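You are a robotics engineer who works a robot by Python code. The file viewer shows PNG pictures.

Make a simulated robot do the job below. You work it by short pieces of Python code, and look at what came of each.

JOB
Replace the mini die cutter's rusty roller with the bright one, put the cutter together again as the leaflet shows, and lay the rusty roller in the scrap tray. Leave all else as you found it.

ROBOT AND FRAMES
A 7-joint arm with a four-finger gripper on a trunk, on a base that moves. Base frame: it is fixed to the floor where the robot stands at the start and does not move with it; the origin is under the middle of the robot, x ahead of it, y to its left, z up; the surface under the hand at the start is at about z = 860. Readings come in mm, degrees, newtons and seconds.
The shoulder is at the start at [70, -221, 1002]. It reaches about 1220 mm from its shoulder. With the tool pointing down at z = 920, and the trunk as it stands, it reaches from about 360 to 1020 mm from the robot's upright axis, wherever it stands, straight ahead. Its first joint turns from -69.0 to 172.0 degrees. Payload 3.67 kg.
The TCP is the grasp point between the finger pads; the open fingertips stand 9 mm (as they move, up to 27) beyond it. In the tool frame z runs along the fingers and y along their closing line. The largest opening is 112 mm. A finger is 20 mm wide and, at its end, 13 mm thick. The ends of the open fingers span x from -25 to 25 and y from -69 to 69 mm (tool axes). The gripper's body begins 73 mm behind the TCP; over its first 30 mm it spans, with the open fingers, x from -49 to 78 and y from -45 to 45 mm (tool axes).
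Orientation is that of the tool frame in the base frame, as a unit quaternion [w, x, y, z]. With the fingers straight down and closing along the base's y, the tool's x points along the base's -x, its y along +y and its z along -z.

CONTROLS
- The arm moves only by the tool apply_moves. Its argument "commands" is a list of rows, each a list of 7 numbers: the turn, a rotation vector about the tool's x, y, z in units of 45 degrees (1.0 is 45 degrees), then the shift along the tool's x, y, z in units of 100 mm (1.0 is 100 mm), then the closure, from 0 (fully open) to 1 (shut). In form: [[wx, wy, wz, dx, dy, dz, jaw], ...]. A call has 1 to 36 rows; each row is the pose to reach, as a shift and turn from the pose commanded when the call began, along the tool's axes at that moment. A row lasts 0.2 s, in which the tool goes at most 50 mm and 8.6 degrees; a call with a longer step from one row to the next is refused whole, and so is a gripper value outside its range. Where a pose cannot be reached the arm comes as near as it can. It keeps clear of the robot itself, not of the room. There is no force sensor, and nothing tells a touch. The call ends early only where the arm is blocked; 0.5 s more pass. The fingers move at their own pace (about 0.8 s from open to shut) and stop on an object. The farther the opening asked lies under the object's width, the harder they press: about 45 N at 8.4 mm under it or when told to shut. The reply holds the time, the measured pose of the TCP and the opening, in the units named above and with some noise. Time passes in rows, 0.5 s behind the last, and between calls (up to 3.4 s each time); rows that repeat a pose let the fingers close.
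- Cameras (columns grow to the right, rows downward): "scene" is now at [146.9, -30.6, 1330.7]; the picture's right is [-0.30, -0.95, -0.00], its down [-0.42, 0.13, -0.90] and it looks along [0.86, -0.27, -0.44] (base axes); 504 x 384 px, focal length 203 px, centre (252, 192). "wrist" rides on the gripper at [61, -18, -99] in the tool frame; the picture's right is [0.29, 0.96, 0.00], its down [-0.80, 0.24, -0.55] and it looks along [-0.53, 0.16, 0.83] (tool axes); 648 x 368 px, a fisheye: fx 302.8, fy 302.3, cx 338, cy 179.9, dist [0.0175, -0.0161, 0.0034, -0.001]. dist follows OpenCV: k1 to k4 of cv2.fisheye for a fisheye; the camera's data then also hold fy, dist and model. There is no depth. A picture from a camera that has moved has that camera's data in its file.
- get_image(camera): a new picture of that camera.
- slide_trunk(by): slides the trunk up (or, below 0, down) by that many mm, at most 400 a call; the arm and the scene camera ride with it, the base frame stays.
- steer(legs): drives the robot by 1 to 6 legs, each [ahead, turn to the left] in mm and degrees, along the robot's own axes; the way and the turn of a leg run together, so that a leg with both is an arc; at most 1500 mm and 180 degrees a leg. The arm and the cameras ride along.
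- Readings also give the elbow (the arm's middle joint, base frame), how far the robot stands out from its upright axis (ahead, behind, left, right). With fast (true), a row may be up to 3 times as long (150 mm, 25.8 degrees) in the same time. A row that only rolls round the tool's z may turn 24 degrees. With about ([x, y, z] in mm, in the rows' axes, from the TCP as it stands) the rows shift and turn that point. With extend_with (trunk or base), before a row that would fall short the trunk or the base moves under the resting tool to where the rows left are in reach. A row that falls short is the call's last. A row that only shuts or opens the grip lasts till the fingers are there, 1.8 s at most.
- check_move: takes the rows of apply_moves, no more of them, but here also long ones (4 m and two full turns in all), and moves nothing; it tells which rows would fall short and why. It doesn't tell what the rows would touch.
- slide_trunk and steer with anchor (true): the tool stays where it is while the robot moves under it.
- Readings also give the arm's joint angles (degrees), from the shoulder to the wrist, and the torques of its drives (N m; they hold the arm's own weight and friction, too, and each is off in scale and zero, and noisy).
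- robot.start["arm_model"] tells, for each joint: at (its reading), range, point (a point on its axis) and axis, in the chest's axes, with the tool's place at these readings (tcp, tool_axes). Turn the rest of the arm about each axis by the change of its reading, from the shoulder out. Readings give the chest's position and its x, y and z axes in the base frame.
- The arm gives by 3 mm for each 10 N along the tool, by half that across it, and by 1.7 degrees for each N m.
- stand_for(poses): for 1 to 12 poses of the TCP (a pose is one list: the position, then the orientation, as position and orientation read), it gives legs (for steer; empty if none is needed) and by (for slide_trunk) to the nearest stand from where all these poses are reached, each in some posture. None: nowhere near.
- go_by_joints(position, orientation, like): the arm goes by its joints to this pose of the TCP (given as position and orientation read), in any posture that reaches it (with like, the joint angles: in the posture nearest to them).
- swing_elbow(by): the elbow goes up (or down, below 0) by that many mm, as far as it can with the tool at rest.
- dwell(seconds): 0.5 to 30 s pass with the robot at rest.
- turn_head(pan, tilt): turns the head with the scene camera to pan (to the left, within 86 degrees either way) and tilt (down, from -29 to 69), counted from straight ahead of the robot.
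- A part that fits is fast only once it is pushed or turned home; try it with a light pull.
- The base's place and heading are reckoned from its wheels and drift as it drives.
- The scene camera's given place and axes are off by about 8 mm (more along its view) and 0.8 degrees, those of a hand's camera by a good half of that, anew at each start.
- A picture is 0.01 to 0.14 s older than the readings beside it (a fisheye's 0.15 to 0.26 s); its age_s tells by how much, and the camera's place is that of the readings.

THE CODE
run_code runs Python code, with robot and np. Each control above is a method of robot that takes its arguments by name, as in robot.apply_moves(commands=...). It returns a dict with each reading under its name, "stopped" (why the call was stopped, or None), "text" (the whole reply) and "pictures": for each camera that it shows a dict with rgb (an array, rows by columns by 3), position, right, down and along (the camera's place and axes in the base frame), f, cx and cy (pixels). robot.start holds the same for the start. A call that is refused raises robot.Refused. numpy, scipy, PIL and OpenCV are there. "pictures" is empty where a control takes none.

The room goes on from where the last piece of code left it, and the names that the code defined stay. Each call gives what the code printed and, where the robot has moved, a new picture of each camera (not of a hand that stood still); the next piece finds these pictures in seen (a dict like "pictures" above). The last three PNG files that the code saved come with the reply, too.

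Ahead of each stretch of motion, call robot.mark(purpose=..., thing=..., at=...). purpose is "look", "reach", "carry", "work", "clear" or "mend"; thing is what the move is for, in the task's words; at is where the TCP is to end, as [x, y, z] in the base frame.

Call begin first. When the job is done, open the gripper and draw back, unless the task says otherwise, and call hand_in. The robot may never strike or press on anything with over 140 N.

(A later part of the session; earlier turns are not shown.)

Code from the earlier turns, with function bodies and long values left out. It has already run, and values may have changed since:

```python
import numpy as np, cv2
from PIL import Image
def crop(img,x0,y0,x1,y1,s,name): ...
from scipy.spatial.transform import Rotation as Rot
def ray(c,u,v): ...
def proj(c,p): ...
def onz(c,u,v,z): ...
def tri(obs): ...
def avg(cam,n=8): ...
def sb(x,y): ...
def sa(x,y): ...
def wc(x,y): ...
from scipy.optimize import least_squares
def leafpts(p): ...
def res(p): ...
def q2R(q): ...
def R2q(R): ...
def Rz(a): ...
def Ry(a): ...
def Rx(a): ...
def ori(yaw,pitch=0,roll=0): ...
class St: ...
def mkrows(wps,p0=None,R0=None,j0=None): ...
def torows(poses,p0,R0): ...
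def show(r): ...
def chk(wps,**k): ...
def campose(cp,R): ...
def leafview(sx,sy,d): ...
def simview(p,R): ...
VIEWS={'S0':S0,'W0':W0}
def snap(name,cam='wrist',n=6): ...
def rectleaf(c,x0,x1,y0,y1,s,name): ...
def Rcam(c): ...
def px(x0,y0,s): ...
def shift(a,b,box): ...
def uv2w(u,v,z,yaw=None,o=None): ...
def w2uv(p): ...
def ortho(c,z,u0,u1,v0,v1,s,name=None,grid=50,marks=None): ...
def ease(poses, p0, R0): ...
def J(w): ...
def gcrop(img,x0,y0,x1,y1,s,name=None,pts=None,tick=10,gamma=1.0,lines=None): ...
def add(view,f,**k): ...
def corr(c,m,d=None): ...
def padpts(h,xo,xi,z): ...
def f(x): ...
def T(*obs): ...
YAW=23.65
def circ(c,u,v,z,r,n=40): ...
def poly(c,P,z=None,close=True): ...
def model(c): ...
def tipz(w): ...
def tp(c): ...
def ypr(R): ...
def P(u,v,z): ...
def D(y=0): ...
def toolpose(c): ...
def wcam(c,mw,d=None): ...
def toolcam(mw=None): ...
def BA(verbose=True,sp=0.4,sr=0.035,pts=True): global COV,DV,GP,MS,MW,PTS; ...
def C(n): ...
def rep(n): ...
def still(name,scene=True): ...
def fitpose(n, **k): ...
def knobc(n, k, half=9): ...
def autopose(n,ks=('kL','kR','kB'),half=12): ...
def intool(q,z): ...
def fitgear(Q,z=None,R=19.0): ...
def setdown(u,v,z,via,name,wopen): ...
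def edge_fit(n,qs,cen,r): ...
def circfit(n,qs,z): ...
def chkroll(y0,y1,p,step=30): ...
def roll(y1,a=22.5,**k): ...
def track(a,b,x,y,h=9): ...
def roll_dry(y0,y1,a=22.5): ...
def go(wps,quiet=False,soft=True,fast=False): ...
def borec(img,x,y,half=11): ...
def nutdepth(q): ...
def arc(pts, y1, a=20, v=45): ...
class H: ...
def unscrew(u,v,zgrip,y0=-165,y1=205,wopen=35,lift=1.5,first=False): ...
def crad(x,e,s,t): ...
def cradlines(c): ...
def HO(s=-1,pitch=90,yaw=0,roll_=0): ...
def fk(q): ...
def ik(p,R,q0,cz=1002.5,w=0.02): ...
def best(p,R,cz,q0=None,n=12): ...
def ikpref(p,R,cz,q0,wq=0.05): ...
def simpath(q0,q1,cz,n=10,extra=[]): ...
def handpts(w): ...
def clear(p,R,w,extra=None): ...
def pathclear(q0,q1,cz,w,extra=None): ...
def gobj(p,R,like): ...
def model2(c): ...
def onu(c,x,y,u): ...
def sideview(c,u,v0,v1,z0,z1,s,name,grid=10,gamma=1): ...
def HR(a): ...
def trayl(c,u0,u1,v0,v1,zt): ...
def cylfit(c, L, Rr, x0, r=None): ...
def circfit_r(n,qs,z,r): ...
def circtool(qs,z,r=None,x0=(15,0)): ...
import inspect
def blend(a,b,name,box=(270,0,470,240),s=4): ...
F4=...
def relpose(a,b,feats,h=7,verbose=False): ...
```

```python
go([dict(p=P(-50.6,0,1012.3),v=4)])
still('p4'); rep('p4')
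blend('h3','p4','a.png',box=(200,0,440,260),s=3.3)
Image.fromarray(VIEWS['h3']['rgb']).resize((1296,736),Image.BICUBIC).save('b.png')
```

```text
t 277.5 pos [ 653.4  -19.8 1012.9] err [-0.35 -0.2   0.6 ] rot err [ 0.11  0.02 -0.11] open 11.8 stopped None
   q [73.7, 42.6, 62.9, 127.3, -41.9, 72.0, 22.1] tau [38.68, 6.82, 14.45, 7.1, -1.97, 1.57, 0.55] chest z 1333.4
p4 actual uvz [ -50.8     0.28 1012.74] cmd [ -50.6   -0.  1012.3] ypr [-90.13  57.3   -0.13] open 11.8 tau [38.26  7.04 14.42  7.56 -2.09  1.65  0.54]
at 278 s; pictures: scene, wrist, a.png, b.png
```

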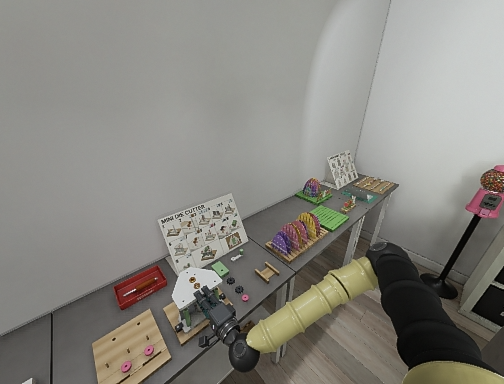

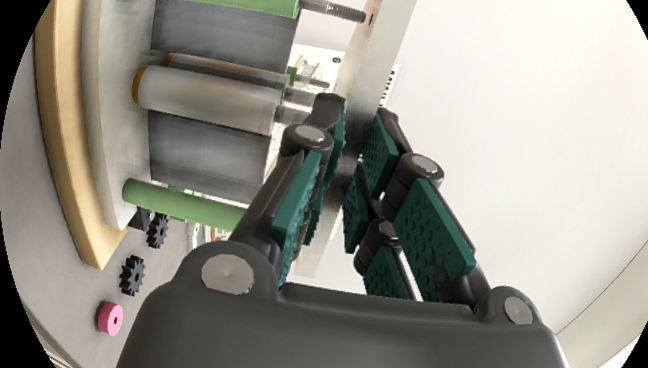

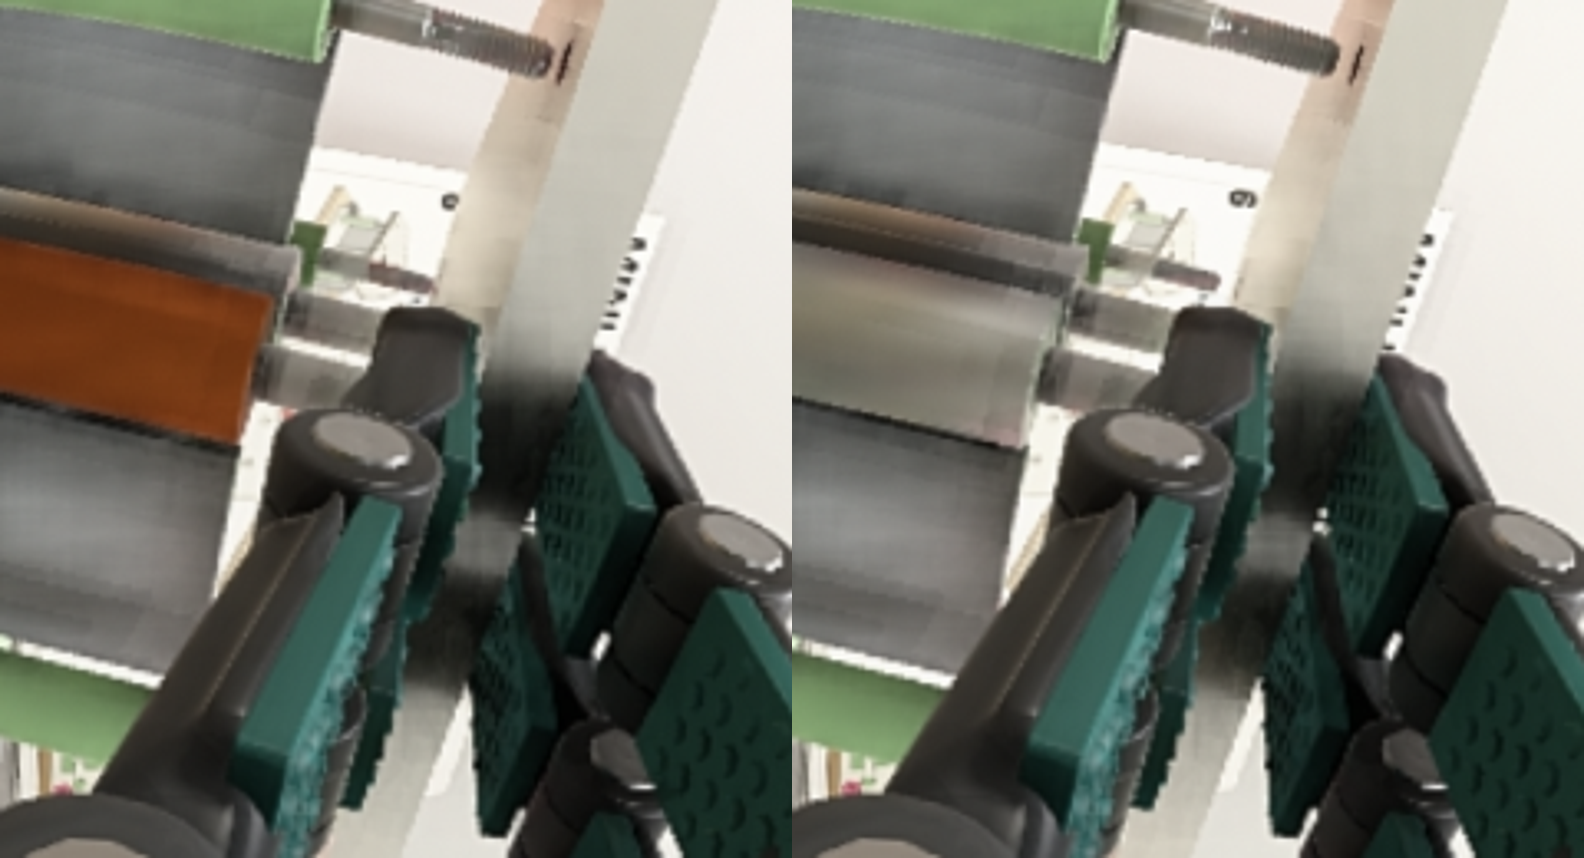

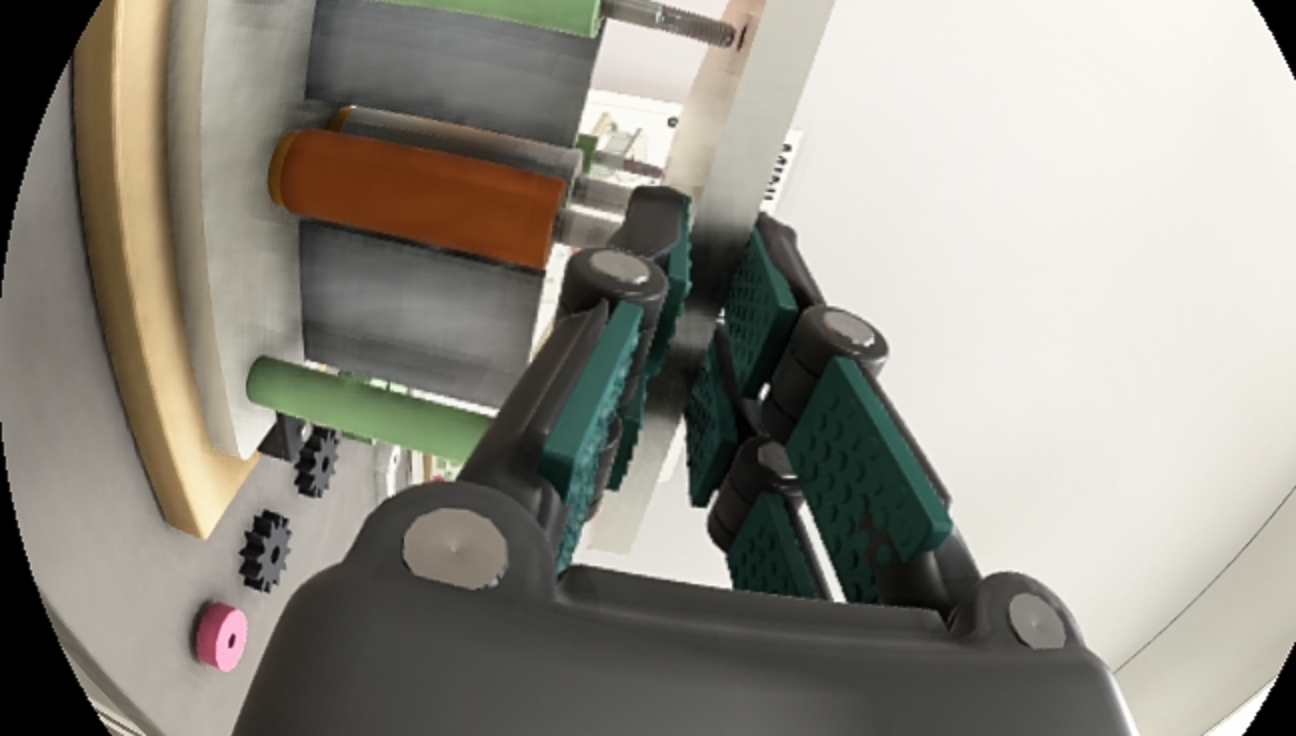

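```python
go([dict(p=P(-50.6,0.1,1004),v=2.1)])
still('p5'); rep('p5')
Image.fromarray(np.concatenate([np.array(gcrop(VIEWS[k+'s']['rgb'],160,250,240,330,10)) for k in ('p4','p5')],1)).save('a.png')
gcrop(VIEWS['p5']['rgb'],200,0,440,260,4,'b.png')
```

```text
t 279.1 pos [ 654.3  -18.7 1007.6] err [0.59 0.81 3.6 ] rot err [ 1.46 -0.28 -0.11] open 12.4 stopped None
   q [72.9, 42.4, 63.0, 126.6, -43.3, 72.2, 23.8] tau [31.25, 7.8, 8.8, 4.52, 0.24, 1.06, -0.09] chest z 1333.6
p5 actual uvz [ -49.75    0.8  1007.7 ] cmd [ -50.6    0.1 1004. ] ypr [-90.05  57.29  -0.07] open 12.4 tau [31.7   7.56  7.68  4.54  0.1   0.89 -0.16]
at 280 s; pictures: scene, wrist, a.png, b.png
```

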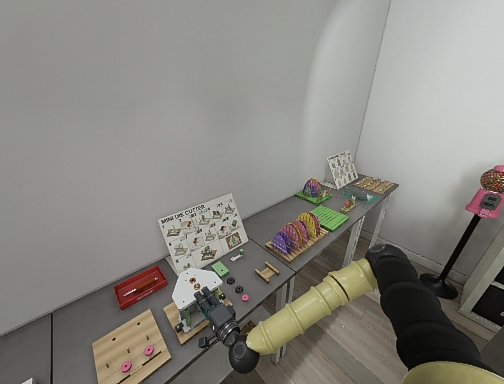

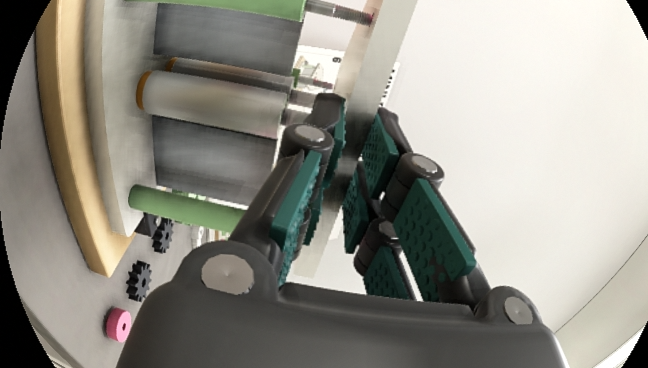

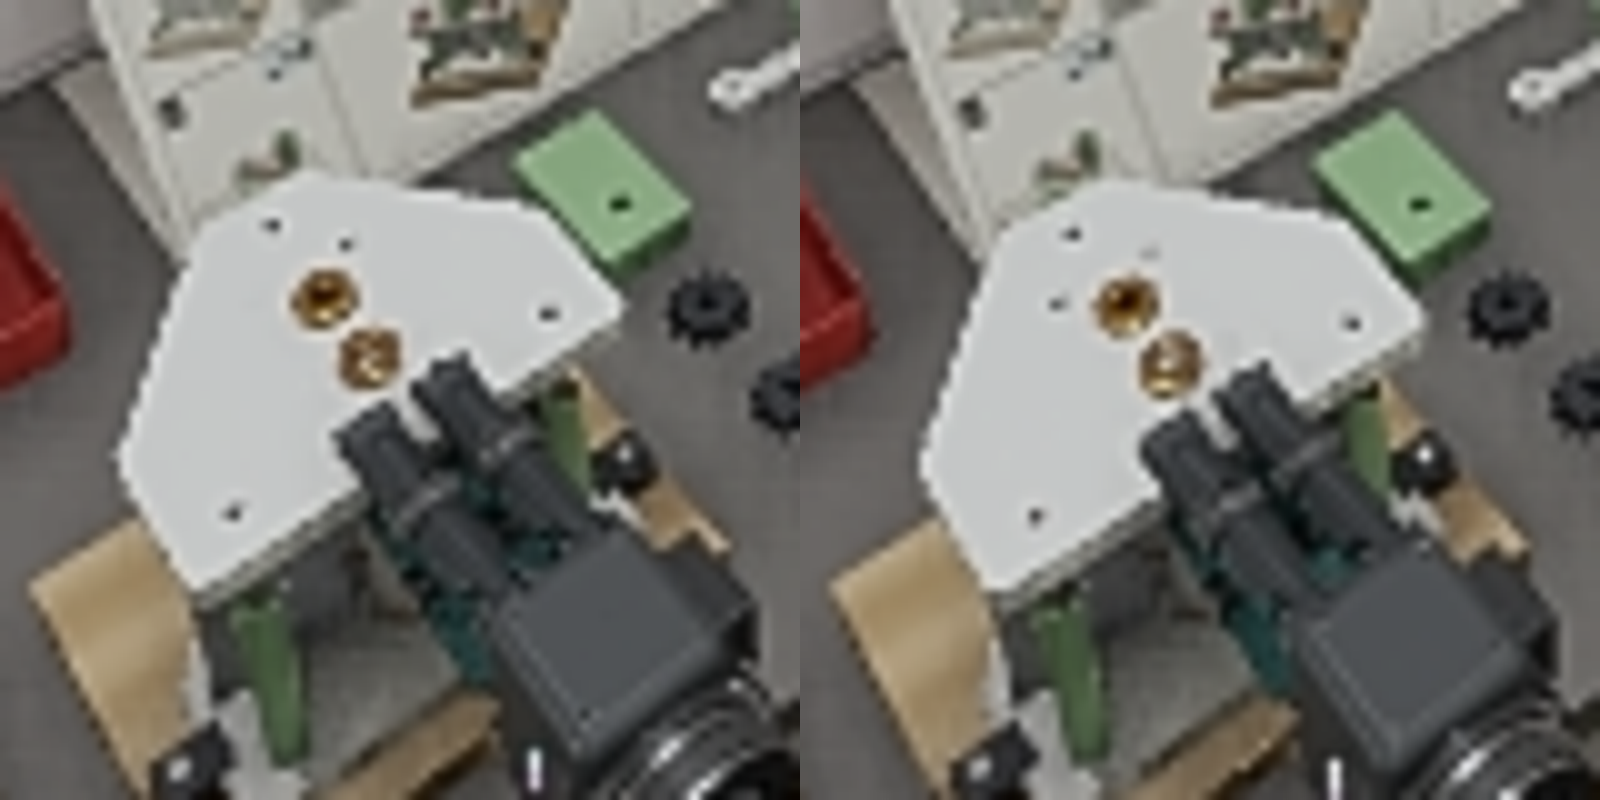

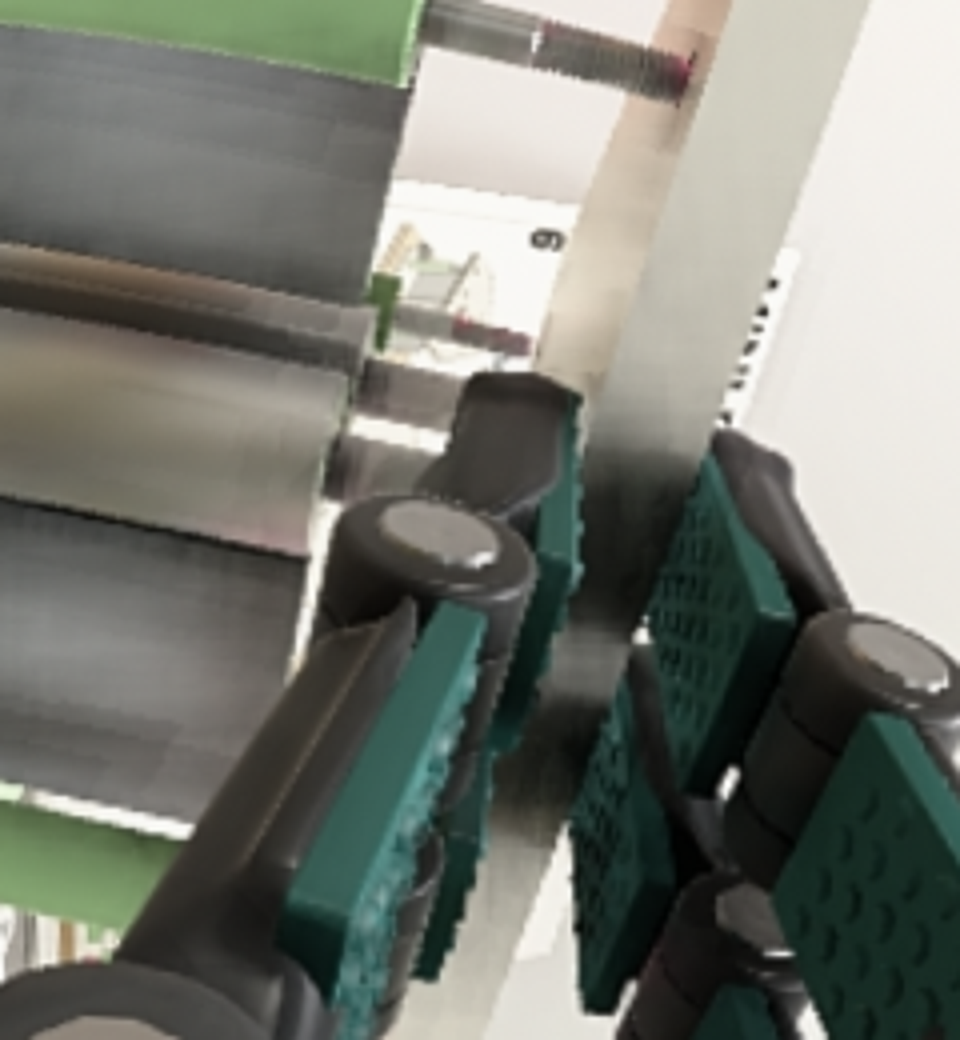

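```python
F3=[(298,15,('u',-24)),(365,17,('u',-24)),(128,190,('u',-24)),(110,318,('z',872)),(131,275,('z',868)),(98,266,('z',865)),(336,60,('u',290)),(305,60,('u',280)),(295,75,('u',79)),(141,212,('z',880)),(150,60,('u',8)),(150,180,('u',8)),(155,232,('z',868)),(127,228,('z',892)),(270,150,('u',8)),(265,195,('u',8))]
relpose('h3','p4',F3,verbose=True)
print(track(VIEWS['h3']['rgb'],VIEWS['p4']['rgb'],312,272,6))
for k in ['h1','h2','h3','h4','h5','h6','h7','p1','p2','p3','p4','p5']:
    try: print(k,track(VIEWS['h4']['rgb'],VIEWS[k]['rgb'],312,272,6))
    except Exception as e: print(k,'fail')
Image.fromarray(np.concatenate([np.array(gcrop(VIEWS[k]['rgb'],355,0,385,36,13)) for k in ('h2','h3','p4','p5')],1)).save('a.png')
Image.fromarray(np.concatenate([np.array(gcrop(VIEWS[k]['rgb'],292,250,322,286,13,gamma=2.5)) for k in ('h2','h3','p4','p5')],1)).save('b.png')
```

```text
(298, 15) [-1.86 -0.28] 0.978 [-24.  57. 977.]
(365, 17) [-0.34 -0.11] 0.782 [ -24.   63. 1004.]
(128, 190) [-1.11 -0.24] 0.989 [-24. -61. 892.]
(110, 318) [-0.4   0.05] 0.993 [ -67. -165.  872.]
(131, 275) [-0.7  -0.05] 0.993 [ -17. -171.  868.]
(98, 266) [-0.86  0.42] 0.997 [ -49. -122.  865.]
(336, 60) [-0.92 -1.15] 0.825 [ 290.  -15. 1014.]
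(305, 60) [-1.33 -1.1 ] 0.995 [280. -25. 971.]
(295, 75) [-1.63 -0.59] 0.969 [ 79.   3. 976.]
(141, 212) [-1.16  0.36] 0.992 [   4. -107.  880.]
(150, 60) [-6.65 -0.17] 0.828 [  8.  14. 891.]
(150, 180) [-1.38  0.12] 0.989 [  8. -75. 890.]
(155, 232) [-0.95 -0.2 ] 0.994 [  41. -170.  868.]
(127, 228) [-1.04  0.23] 0.993 [-33. -86. 892.]
(270, 150) [-1.36 -0.59] 0.996 [  8. -27. 976.]
(265, 195) [ 0.05 -0.02] 0.994 [  8. -62. 978.]
h3 -> p4 n 13 shift uvz [0.08 0.09 0.58] rot uvz [ 0.02 -0.28 -0.18] rms 0.3
(array([311.28, 272.7 ], dtype=float32), 0.9745684720357592)
h1 (array([311.94, 271.94], dtype=float32), 0.9893992664839705)
h2 (array([311.93, 272.04], dtype=float32), 0.9927140081804513)
h3 (array([311.96, 271.92], dtype=float32), 0.9941827958533467)
h4 (array([312., 272.], dtype=float32), 1.0000000174487687)
h5 (array([307.45, 269.2 ], dtype=float32), 0.744782759105092)
h6 (array([307.51, 269.1 ], dtype=float32), 0.8304712732567304)
h7 (array([308.06, 269.1 ], dtype=float32), 0.8566938484798815)
p1 (array([307.07, 270.04], dtype=float32), 0.8607055607808562)
p2 (array([311.19, 272.73], dtype=float32), 0.9725228361396904)
p3 (array([311.22, 272.63], dtype=float32), 0.9740243050055024)
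p4 (array([311.23, 272.65], dtype=float32), 0.9723499180493785)
p5 (array([310.89, 272.67], dtype=float32), 0.97847108860531)
at 280 s; pictures: a.png, b.png
```

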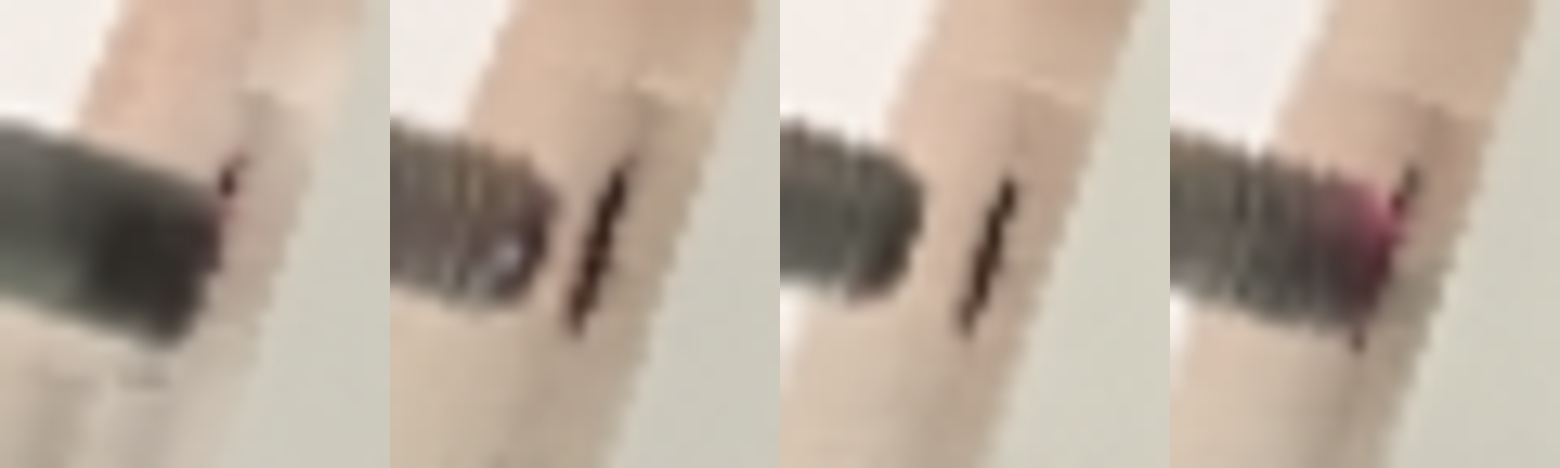

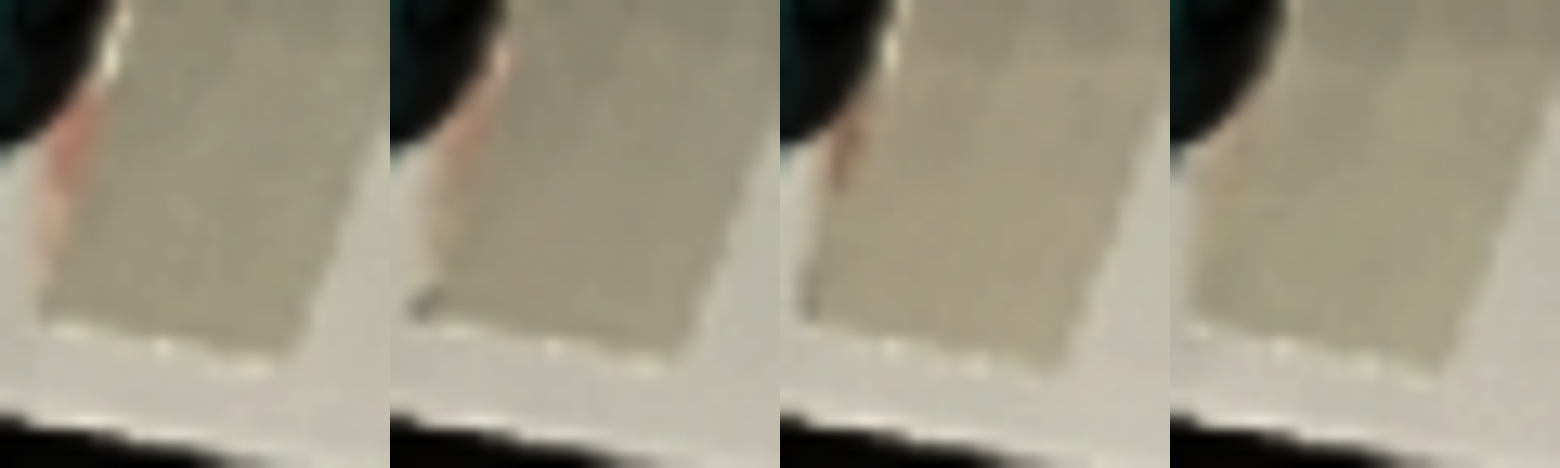

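```python
Image.fromarray(VIEWS['h6']['rgb']).resize((1296,736),Image.BICUBIC).save('a.png')
def edgeprof(k,ys):
    g=VIEWS[k]['rgb'].astype(float).mean(2); out=[]
    for y in ys:
        row=g[y-1:y+2].mean(0); d=np.gradient(row)
        xe=int(round(416-(y)*0.365)); seg=np.abs(d[xe-6:xe+7]); i=np.argmax(seg); w=seg[max(0,i-2):i+3]; out.append(xe-6+max(0,i-2)+(w*np.arange(len(w))).sum()/w.sum())
    return np.array(out)
ys=[4,12,20,28,36,44,52]
for k in ['h1','h2','h3','h4','p2','p3','p4','p5']: print(k,edgeprof(k,ys))
```

```text
h1 [415.77 412.83 409.97 406.89 404.69 401.26 398.4 ]
h2 [415.75 412.78 409.94 407.08 404.18 401.27 398.4 ]
h3 [415.73 412.79 409.92 407.09 404.17 401.29 398.39]
h4 [415.73 412.83 409.97 407.08 404.18 401.33 398.44]
p2 [415.19 412.16 409.24 406.27 403.44 400.61 397.84]
p3 [415.2  412.2  409.25 406.32 403.48 400.6  397.83]
p4 [415.17 412.15 409.24 406.3  403.42 400.6  397.85]
p5 [415.72 412.79 409.94 407.04 404.16 401.19 398.44]
at 280 s; pictures: a.png
```

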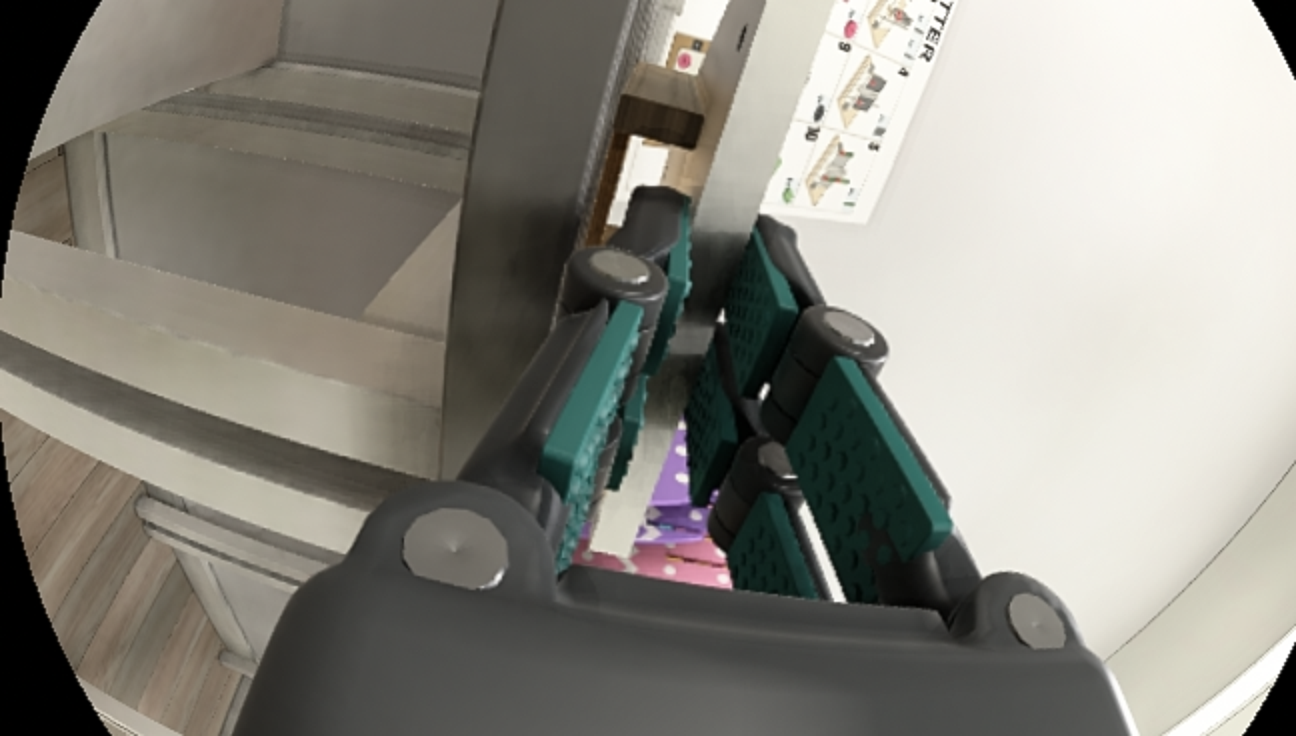

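```python
FR=[(311,48,('u',-105)),(350,58,('u',-105)),(347,74,('u',-105)),(308,66,('u',-105)),(342,30,('u',230)),(425,14,('u',300)),(432,110,('u',310)),(409,54,('u',280)),(395,97,('u',280)),(437,78,('u',300)),(139,32,('u',300)),(50,65,('u',200)),(72,252,('u',-60)),(222,235,('u',-115)),(243,30,('u',-115)),(232,130,('u',-115)),(335,262,('u',60))]
for a,b in (('h6','p1'),('h6','h7'),('h7','p1')):
    relpose(a,b,FR,verbose=(b=='p1' and a=='h6'))
for k in ['h5','h6','h7','p1']: print(k,edgeprof(k,ys), track(VIEWS['h6']['rgb'],VIEWS[k]['rgb'],371,19,6),track(VIEWS['h6']['rgb'],VIEWS[k]['rgb'],309,273,5))
Image.fromarray(np.concatenate([np.array(gcrop(VIEWS[k]['rgb'],290,250,326,286,13)) for k in ('h6','h7','p1')],1)).save('b.png')
```

```text
(311, 48) [0.71 1.36] 0.979 [-105. -291.  862.]
(350, 58) [0.46 1.62] 0.993 [-105. -291.  878.]
(347, 74) [0.46 1.46] 0.993 [-105. -298.  879.]
(308, 66) [0.55 2.09] 0.984 [-105. -299.  863.]
(342, 30) [1.39 1.91] 0.971 [ 230. -310.  888.]
(425, 14) [1.24 1.88] 0.99 [ 300. -242. 1016.]
(432, 110) [0.99 2.23] 0.975 [ 310. -407. 1101.]
(409, 54) [1.19 1.99] 0.986 [ 280. -318. 1008.]
(395, 97) [1.08 1.88] 0.963 [ 280. -399. 1013.]
(437, 78) [1.19 1.87] 0.974 [ 300. -343. 1080.]
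(139, 32) [0.96 1.18] 0.955 [ 300. -388.  512.]
(50, 65) [1.68 0.83] 0.961 [ 200. -443.  349.]
(72, 252) [0.54 0.33] 0.98 [ -60. -563.  626.]
(222, 235) [ 0.32 -0.03] 0.976 [-115. -394.  838.]
(243, 30) [ 1.68 -4.19] 0.986 [-115. -289.  836.]
(232, 130) [-0.21  6.34] 0.995 [-115. -331.  838.]
(335, 262) [0.58 1.69] 0.903 [  60. -592.  958.]
h6 -> p1 n 17 shift uvz [ 0.28  0.46 -0.25] rot uvz [-0.02  0.36  0.27] rms 1.34
h6 -> h7 n 16 shift uvz [-0.46  0.2  -0.43] rot uvz [ 0.01 -0.    0.5 ] rms 1.01
h7 -> p1 n 16 shift uvz [0.93 0.14 0.24] rot uvz [-0.09  0.36 -0.2 ] rms 0.74
h5 [420.77 417.83 414.94 406.91 404.01 401.11 398.23] (array([370.95,  19.07], dtype=float32), 0.9984381037711885) (array([303.14, 271.61], dtype=float32), 0.9666955114621426)
h6 [415.52 412.72 409.88 406.99 404.95 401.42 398.32] (array([371.,  19.], dtype=float32), 0.9999999872286169) (array([309., 273.], dtype=float32), 0.9999999823059122)
h7 [416.23 413.44 410.65 407.73 404.88 402.25 399.03] (array([372.11,  18.78], dtype=float32), 0.9802910949039343) (array([310.18, 272.8 ], dtype=float32), 0.9767173070850992)
p1 [414.86 411.93 409.06 406.11 404.79 402.91 397.75] (array([370.76,  19.39], dtype=float32), 0.9296474219963027) (array([308.17, 273.13], dtype=float32), 0.9785888669066302)
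at 280 s; pictures: b.png
```

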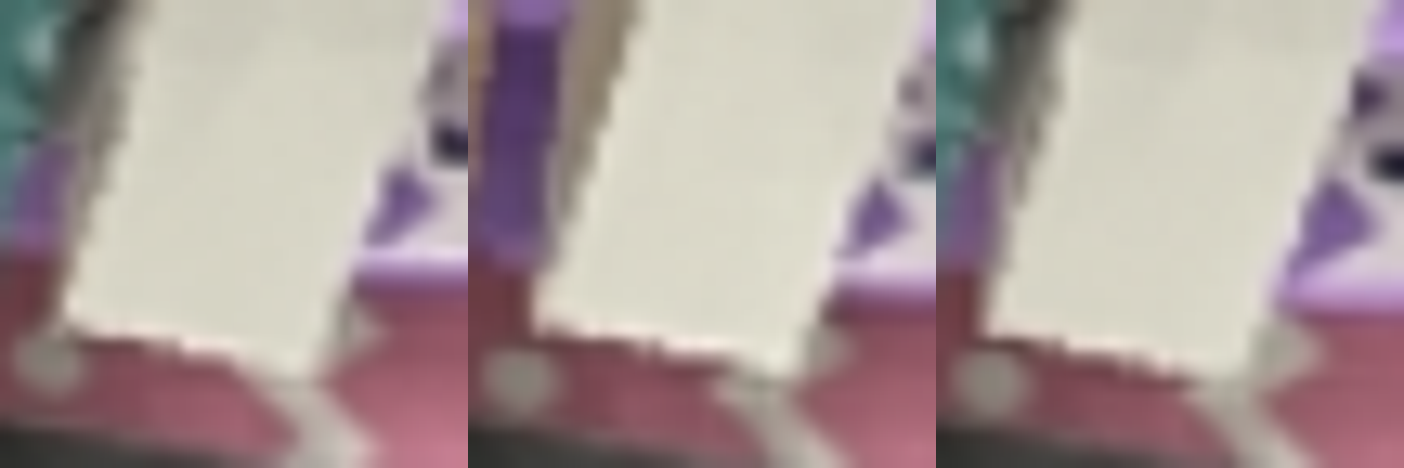

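```python
def relpose2(a,b,feats,h=7,verbose=False):
    # warp-aware tracking: each feature is a small patch on a known plane; returns b's pose correction given a's
    ca=C(a); A=cv2.cvtColor(VIEWS[a]['rgb'],cv2.COLOR_RGB2GRAY).astype(np.float32); B=cv2.cvtColor(VIEWS[b]['rgb'],cv2.COLOR_RGB2GRAY).astype(np.float32)
    d=np.zeros(6)
    for it in range(2):
        cb=wcam(VIEWS[b],MW,d); X=[];Y=[]
        for x,y,pl in feats:
            g=lambda x,y:P(*onu(ca,x,y,pl[1])) if pl[0]=='u' else onz(ca,x,y,pl[1])
            X3=g(x,y); q0=proj(cb,X3); Jx=(proj(cb,g(x+3,y))-proj(cb,g(x-3,y)))/6; Jy=(proj(cb,g(x,y+3))-proj(cb,g(x,y-3)))/6
            m=h+4; M=np.c_[Jx,Jy,q0-m*Jx-m*Jy].astype(np.float32)
            Bw=cv2.warpAffine(B,M,(2*m+1,2*m+1),flags=cv2.INTER_CUBIC|cv2.WARP_INVERSE_MAP,borderMode=cv2.BORDER_REPLICATE)
            if y<h: continue
            Tm=A[y-h:y+h+1,x-h:x+h+1]
            try:
                mm=cv2.minMaxLoc(cv2.matchTemplate(Bw,Tm,cv2.TM_CCOEFF_NORMED))[3]
                cc,W=cv2.findTransformECC(Tm,Bw,np.array([[1,0,mm[0]],[0,1,mm[1]]],np.float32),cv2.MOTION_TRANSLATION,(3,100,1e-6),None,1)
            except Exception: continue
            e=W[:,2]-4; q=q0+e[0]*Jx+e[1]*Jy
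            if verbose and it==1: print((x,y),np.round(e,2),round(cc,3))
            if cc>0.93: X.append(X3);Y.append(q)
        X=np.array(X);Y=np.array(Y)
        s=least_squares(lambda d:np.r_[(proj(wcam(VIEWS[b],MW,d),X)-Y).ravel()/.15,d[3:]/.3],d,loss='cauchy'); d=s.x
    p,R=wcam(VIEWS[b],MW,d)['tp']; pa,Ra=ca['tp']
    print(a,'->',b,'n',len(X),'dpos uvz',np.round(w2uv(p)-w2uv(pa),2),'rot uvz',np.round(Rz(-YAW)@np.degrees(Rot.from_matrix(R@Ra.T).as_rotvec()),2),'med',np.median(np.abs(s.fun[:-3]*.15)).round(2))
    return d
F3b=[(298,15,('u',-28)),(128,190,('u',-24)),(110,318,('z',872)),(131,275,('z',868)),(98,266,('z',865)),(305,60,('u',280)),(295,75,('u',79)),(141,212,('z',880)),(150,180,('u',8)),(155,232,('z',868)),(127,228,('z',892)),(328,8,('u',-26)),(110,328,('z',866)),(128,288,('z',866)),(135,262,('z',866)),(82,262,('z',865)),(110,226,('z',885)),(300,45,('u',9)),(141,90,('u',-6)),(140,228,('z',872)),(195,232,('z',868))]
for b in ['h1','h2','h4','p4','p5']: relpose2('h3',b,F3b,verbose=(b=='p5'))
```

```text
h3 -> h1 n 6 dpos uvz [ -0.1   -3.55 -29.21] rot uvz [ 0.66 -0.43  0.6 ] med 0.25
h3 -> h2 n 9 dpos uvz [  0.42  -1.02 -17.15] rot uvz [ 0.28  0.24 -0.16] med 0.08
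h3 -> h4 n 11 dpos uvz [-0.43  1.84 33.71] rot uvz [-0.28 -0.57 -0.19] med 0.52
h3 -> p4 n 19 dpos uvz [0.04 0.13 0.62] rot uvz [ 0.04 -0.31 -0.21] med 0.07
(298, 15) [-2.03 -0.27] 0.816
(128, 190) [0.16 0.07] 0.99
(110, 318) [ 0.08 -0.09] 0.993
(131, 275) [-0.09 -0.03] 0.993
(98, 266) [0.35 0.36] 0.996
(305, 60) [0.04 0.01] 0.98
(295, 75) [0.13 0.18] 0.908
(141, 212) [0.37 0.39] 0.989
(150, 180) [-0.42  0.03] 0.968
(155, 232) [-0.14  0.02] 0.959
(127, 228) [-0.15 -0.24] 0.993
(328, 8) [ 0.01 -0.02] 0.95
(110, 328) [ 0.2  -0.01] 0.974
(128, 288) [-0.01  0.02] 0.984
(135, 262) [-0.02 -0.09] 0.985
(82, 262) [0.06 0.11] 0.991
(110, 226) [-0.47 -0.4 ] 0.961
(300, 45) [ 0.16 -1.72] 0.984
(141, 90) [-6.23  0.92] 0.825
(140, 228) [-0.1   0.18] 0.984
(195, 232) [ 0.12 -0.01] 0.962
h3 -> p5 n 18 dpos uvz [ 0.06  0.11 -3.89] rot uvz [ 1.24 -1.02 -0.27] med 0.1
at 280 s; pictures: none, as the robot has not moved
```

```python
RH=HO(-1,yaw=0.5)
go([dict(p=P(-50.6,0.1,1009.5),v=6),dict(p=P(-50.5,0.3,1009.5),R=RH),dict(p=P(-50.5,0.3,1005.5),v=2)],soft=False)
still('p6'); rep('p6'); relpose2('h3','p6',F3b)
gcrop(VIEWS['p6']['rgb'],200,0,440,260,4,'b.png')
```

```text
t 280.8 pos [ 653.2  -19.6 1005.1] err [-0.52 -0.32 -0.4 ] rot err [-0.2  -0.16 -0.02] open 12.2 stopped None
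   q [73.5, 42.5, 62.3, 126.7, -42.7, 71.6, 22.6] tau [39.06, 6.41, 14.64, 7.64, -2.19, 1.36, 0.64] chest z 1333.4
p6 actual uvz [ -50.8     0.49 1005.1 ] cmd [ -50.5    0.3 1005.5] ypr [-89.6   57.29   0.4 ] open 12.2 tau [38.96  5.93 14.93  6.93 -2.4   1.22  0.53]
h3 -> p6 n 16 dpos uvz [-0.17  0.13 -6.48] rot uvz [-0.09 -0.22  0.15] med 0.1
at 281 s; pictures: scene, wrist, b.png
```

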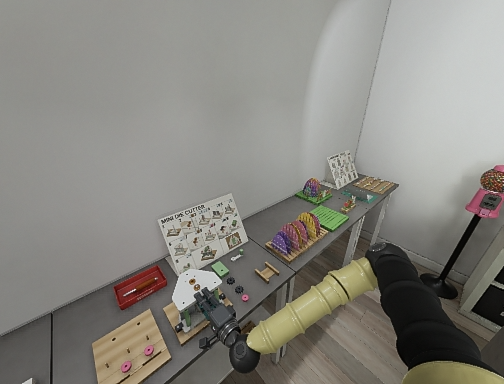

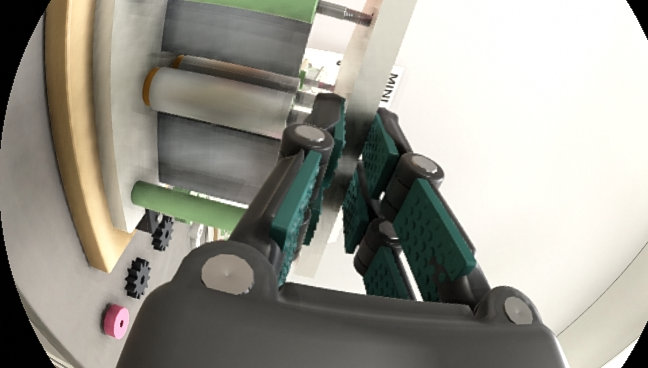

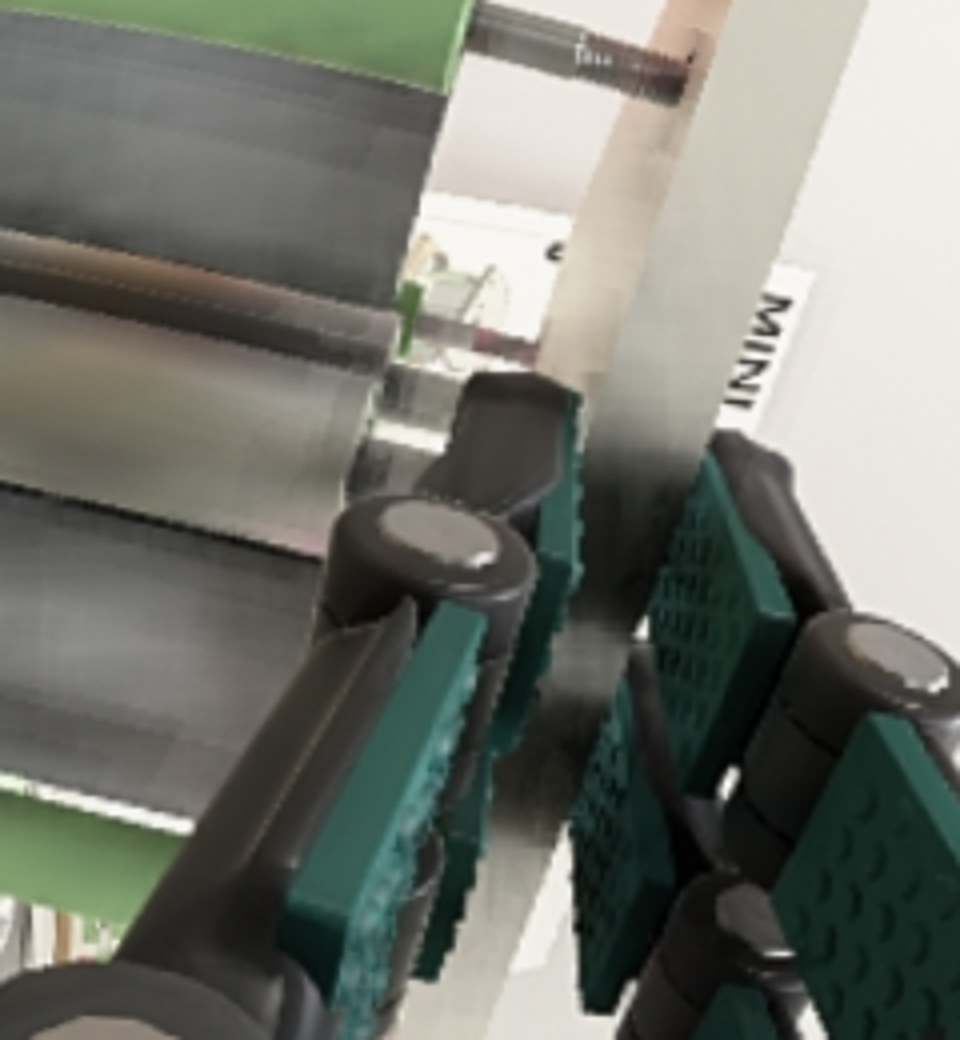

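```python
go([dict(p=P(-50.5,0.2,995),v=2.7)])
still('p7'); rep('p7')
Image.fromarray(np.concatenate([np.array(gcrop(VIEWS[k+'s']['rgb'],160,250,240,330,10)) for k in ('h2','p7') if k+'s' in VIEWS],1)).save('a.png')
blend('h2','p7','b.png',box=(200,0,440,260),s=3.3)
```

```text
t 282.3 pos [652.8 -19.  995.9] err [-0.96  0.37  0.9 ] rot err [-0.11 -0.02 -0.02] open 12.2 stopped None
   q [72.8, 42.1, 62.0, 125.9, -43.7, 71.7, 23.3] tau [38.71, 5.73, 14.68, 7.03, -2.13, 0.76, 0.56] chest z 1333.4
p7 actual uvz [-51.2    1.22 995.67] cmd [-50.5   0.2 995. ] ypr [-89.67  57.29   0.33] open 12.2 tau [38.01  5.4  15.68  7.55 -2.03  1.7   0.47]
at 283 s; pictures: scene, wrist, a.png, b.png
```

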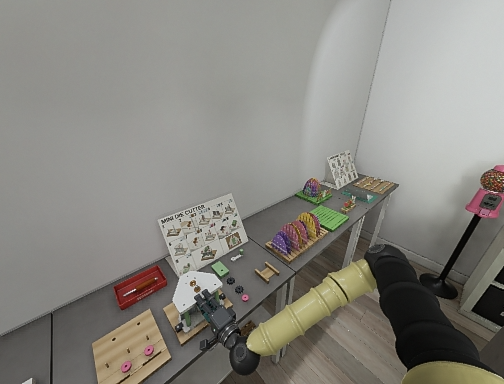

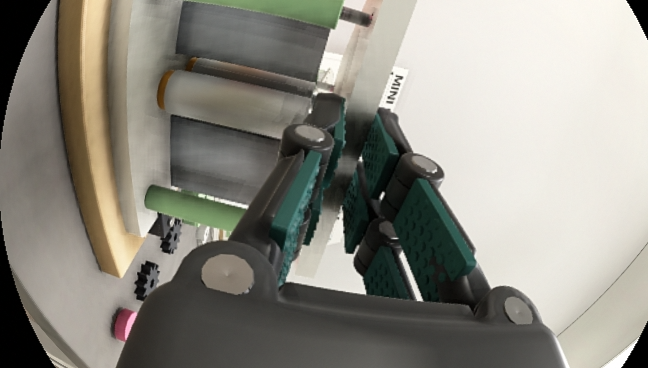

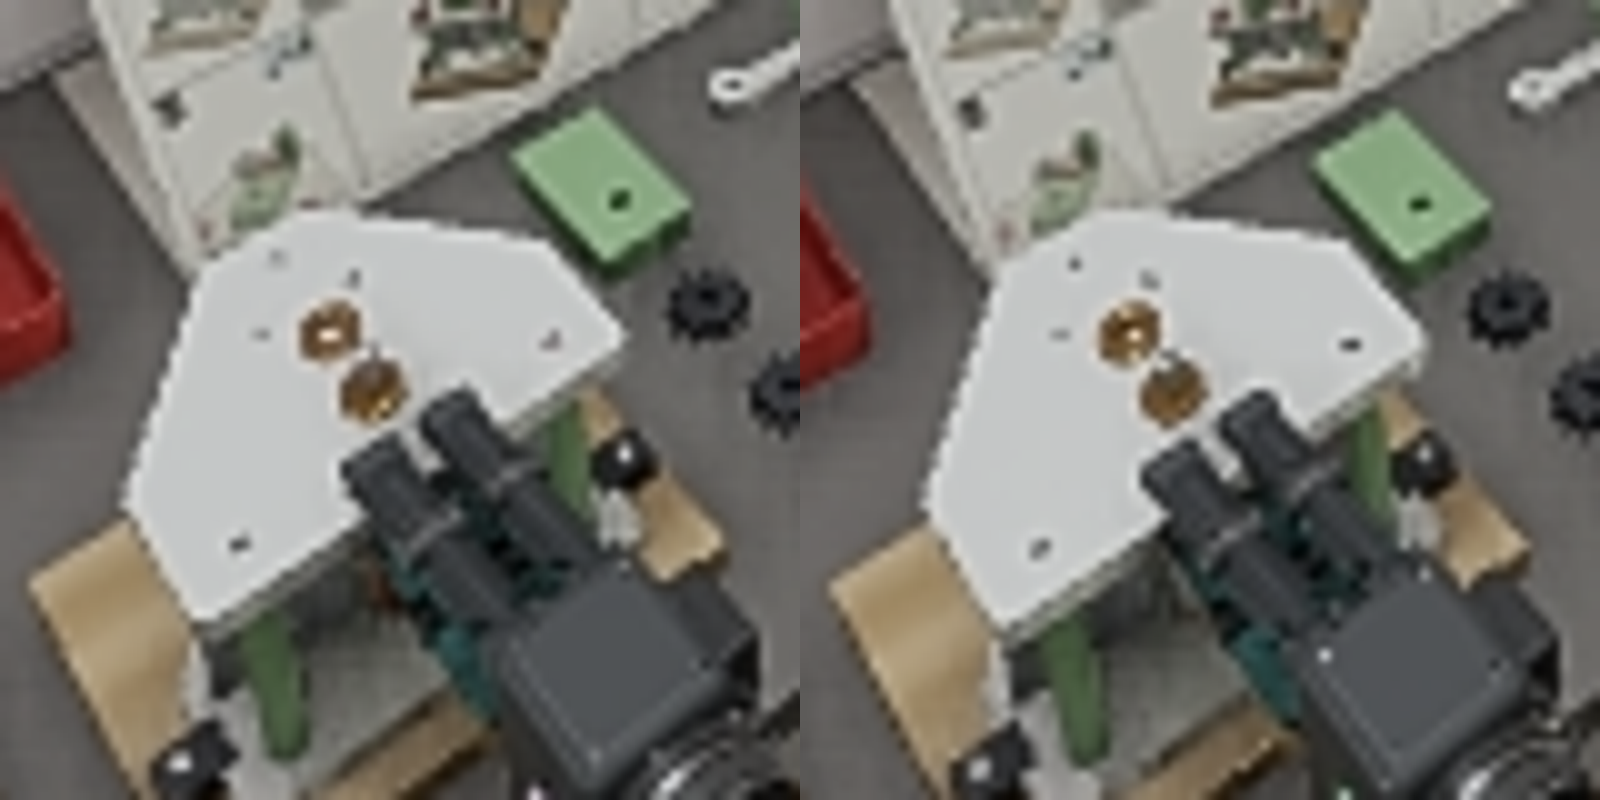

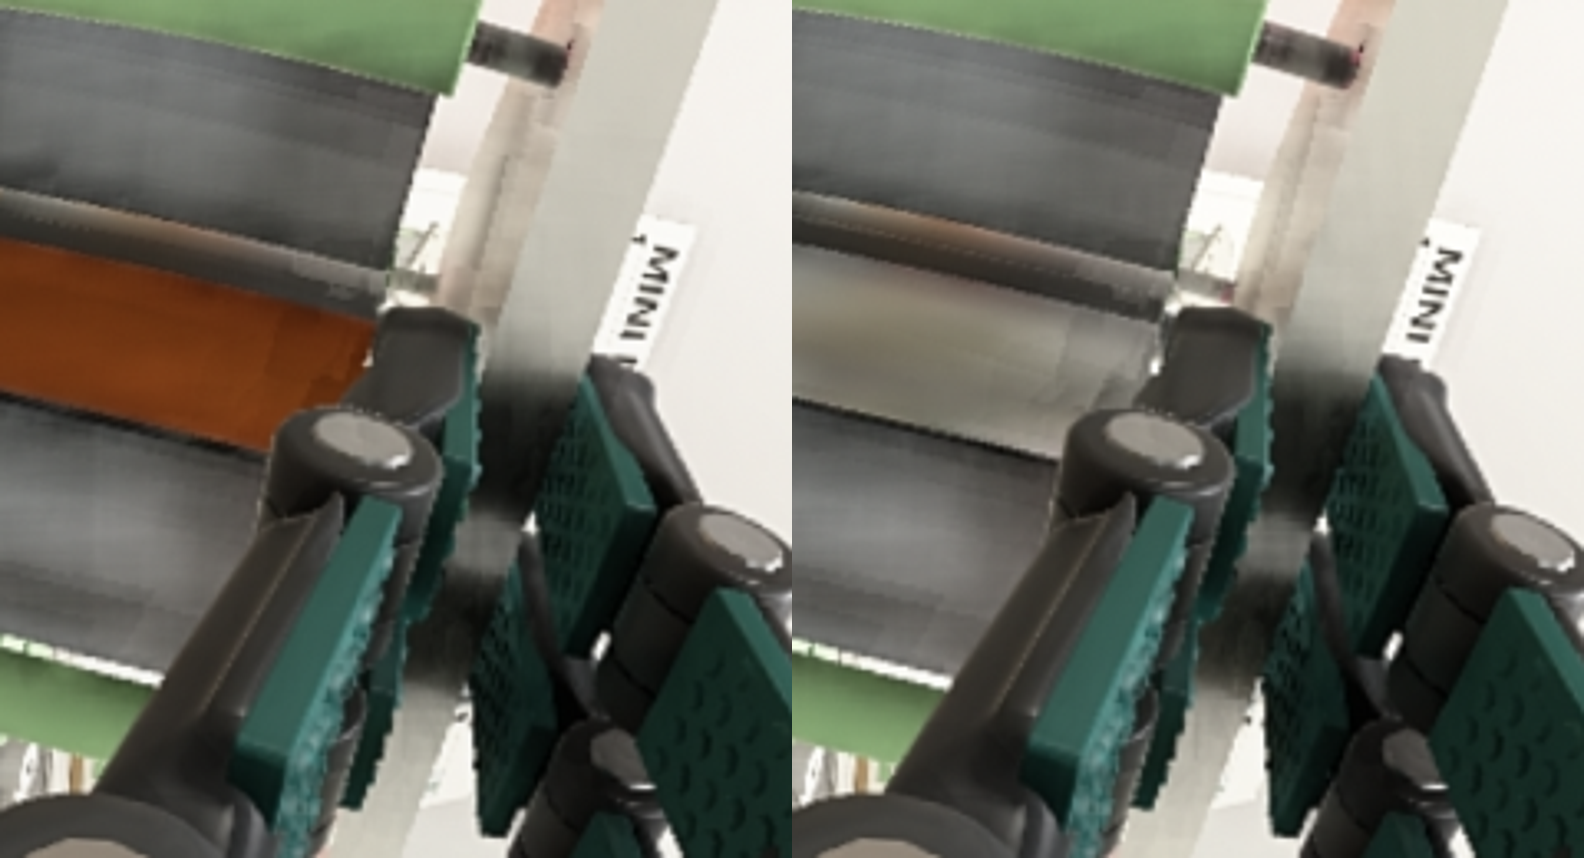

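```python
go([dict(p=P(-50.5,0.2,986),v=4.5),dict(p=P(-50.5,0.2,981.3),v=2.4)])
still('p8'); rep('p8')
Image.fromarray(np.concatenate([np.array(gcrop(VIEWS[k+'s']['rgb'],160,250,240,330,10)) for k in ('h1','p8') if k+'s' in VIEWS],1)).save('a.png')
blend('h1','p8','b.png',box=(200,0,440,260),s=3.3)
```

```text
t 283.8 pos [652.6 -18.8 993.3] err [-1.16  0.57 12.  ] rot err [ 0.79 -1.76 -0.2 ] open 12.2 stopped None
   q [71.3, 42.0, 62.5, 124.6, -46.4, 71.9, 24.2] tau [20.73, 6.61, -1.38, -0.5, 4.18, -1.26, 0.42] chest z 1334.3
p8 actual uvz [-51.36   1.39 993.34] cmd [-50.5   0.2 981.3] ypr [-89.68  57.26   0.32] open 12.2 tau [20.82  7.09 -2.43  0.34  3.9  -1.74  0.4 ]
at 284 s; pictures: scene, wrist, a.png, b.png
```

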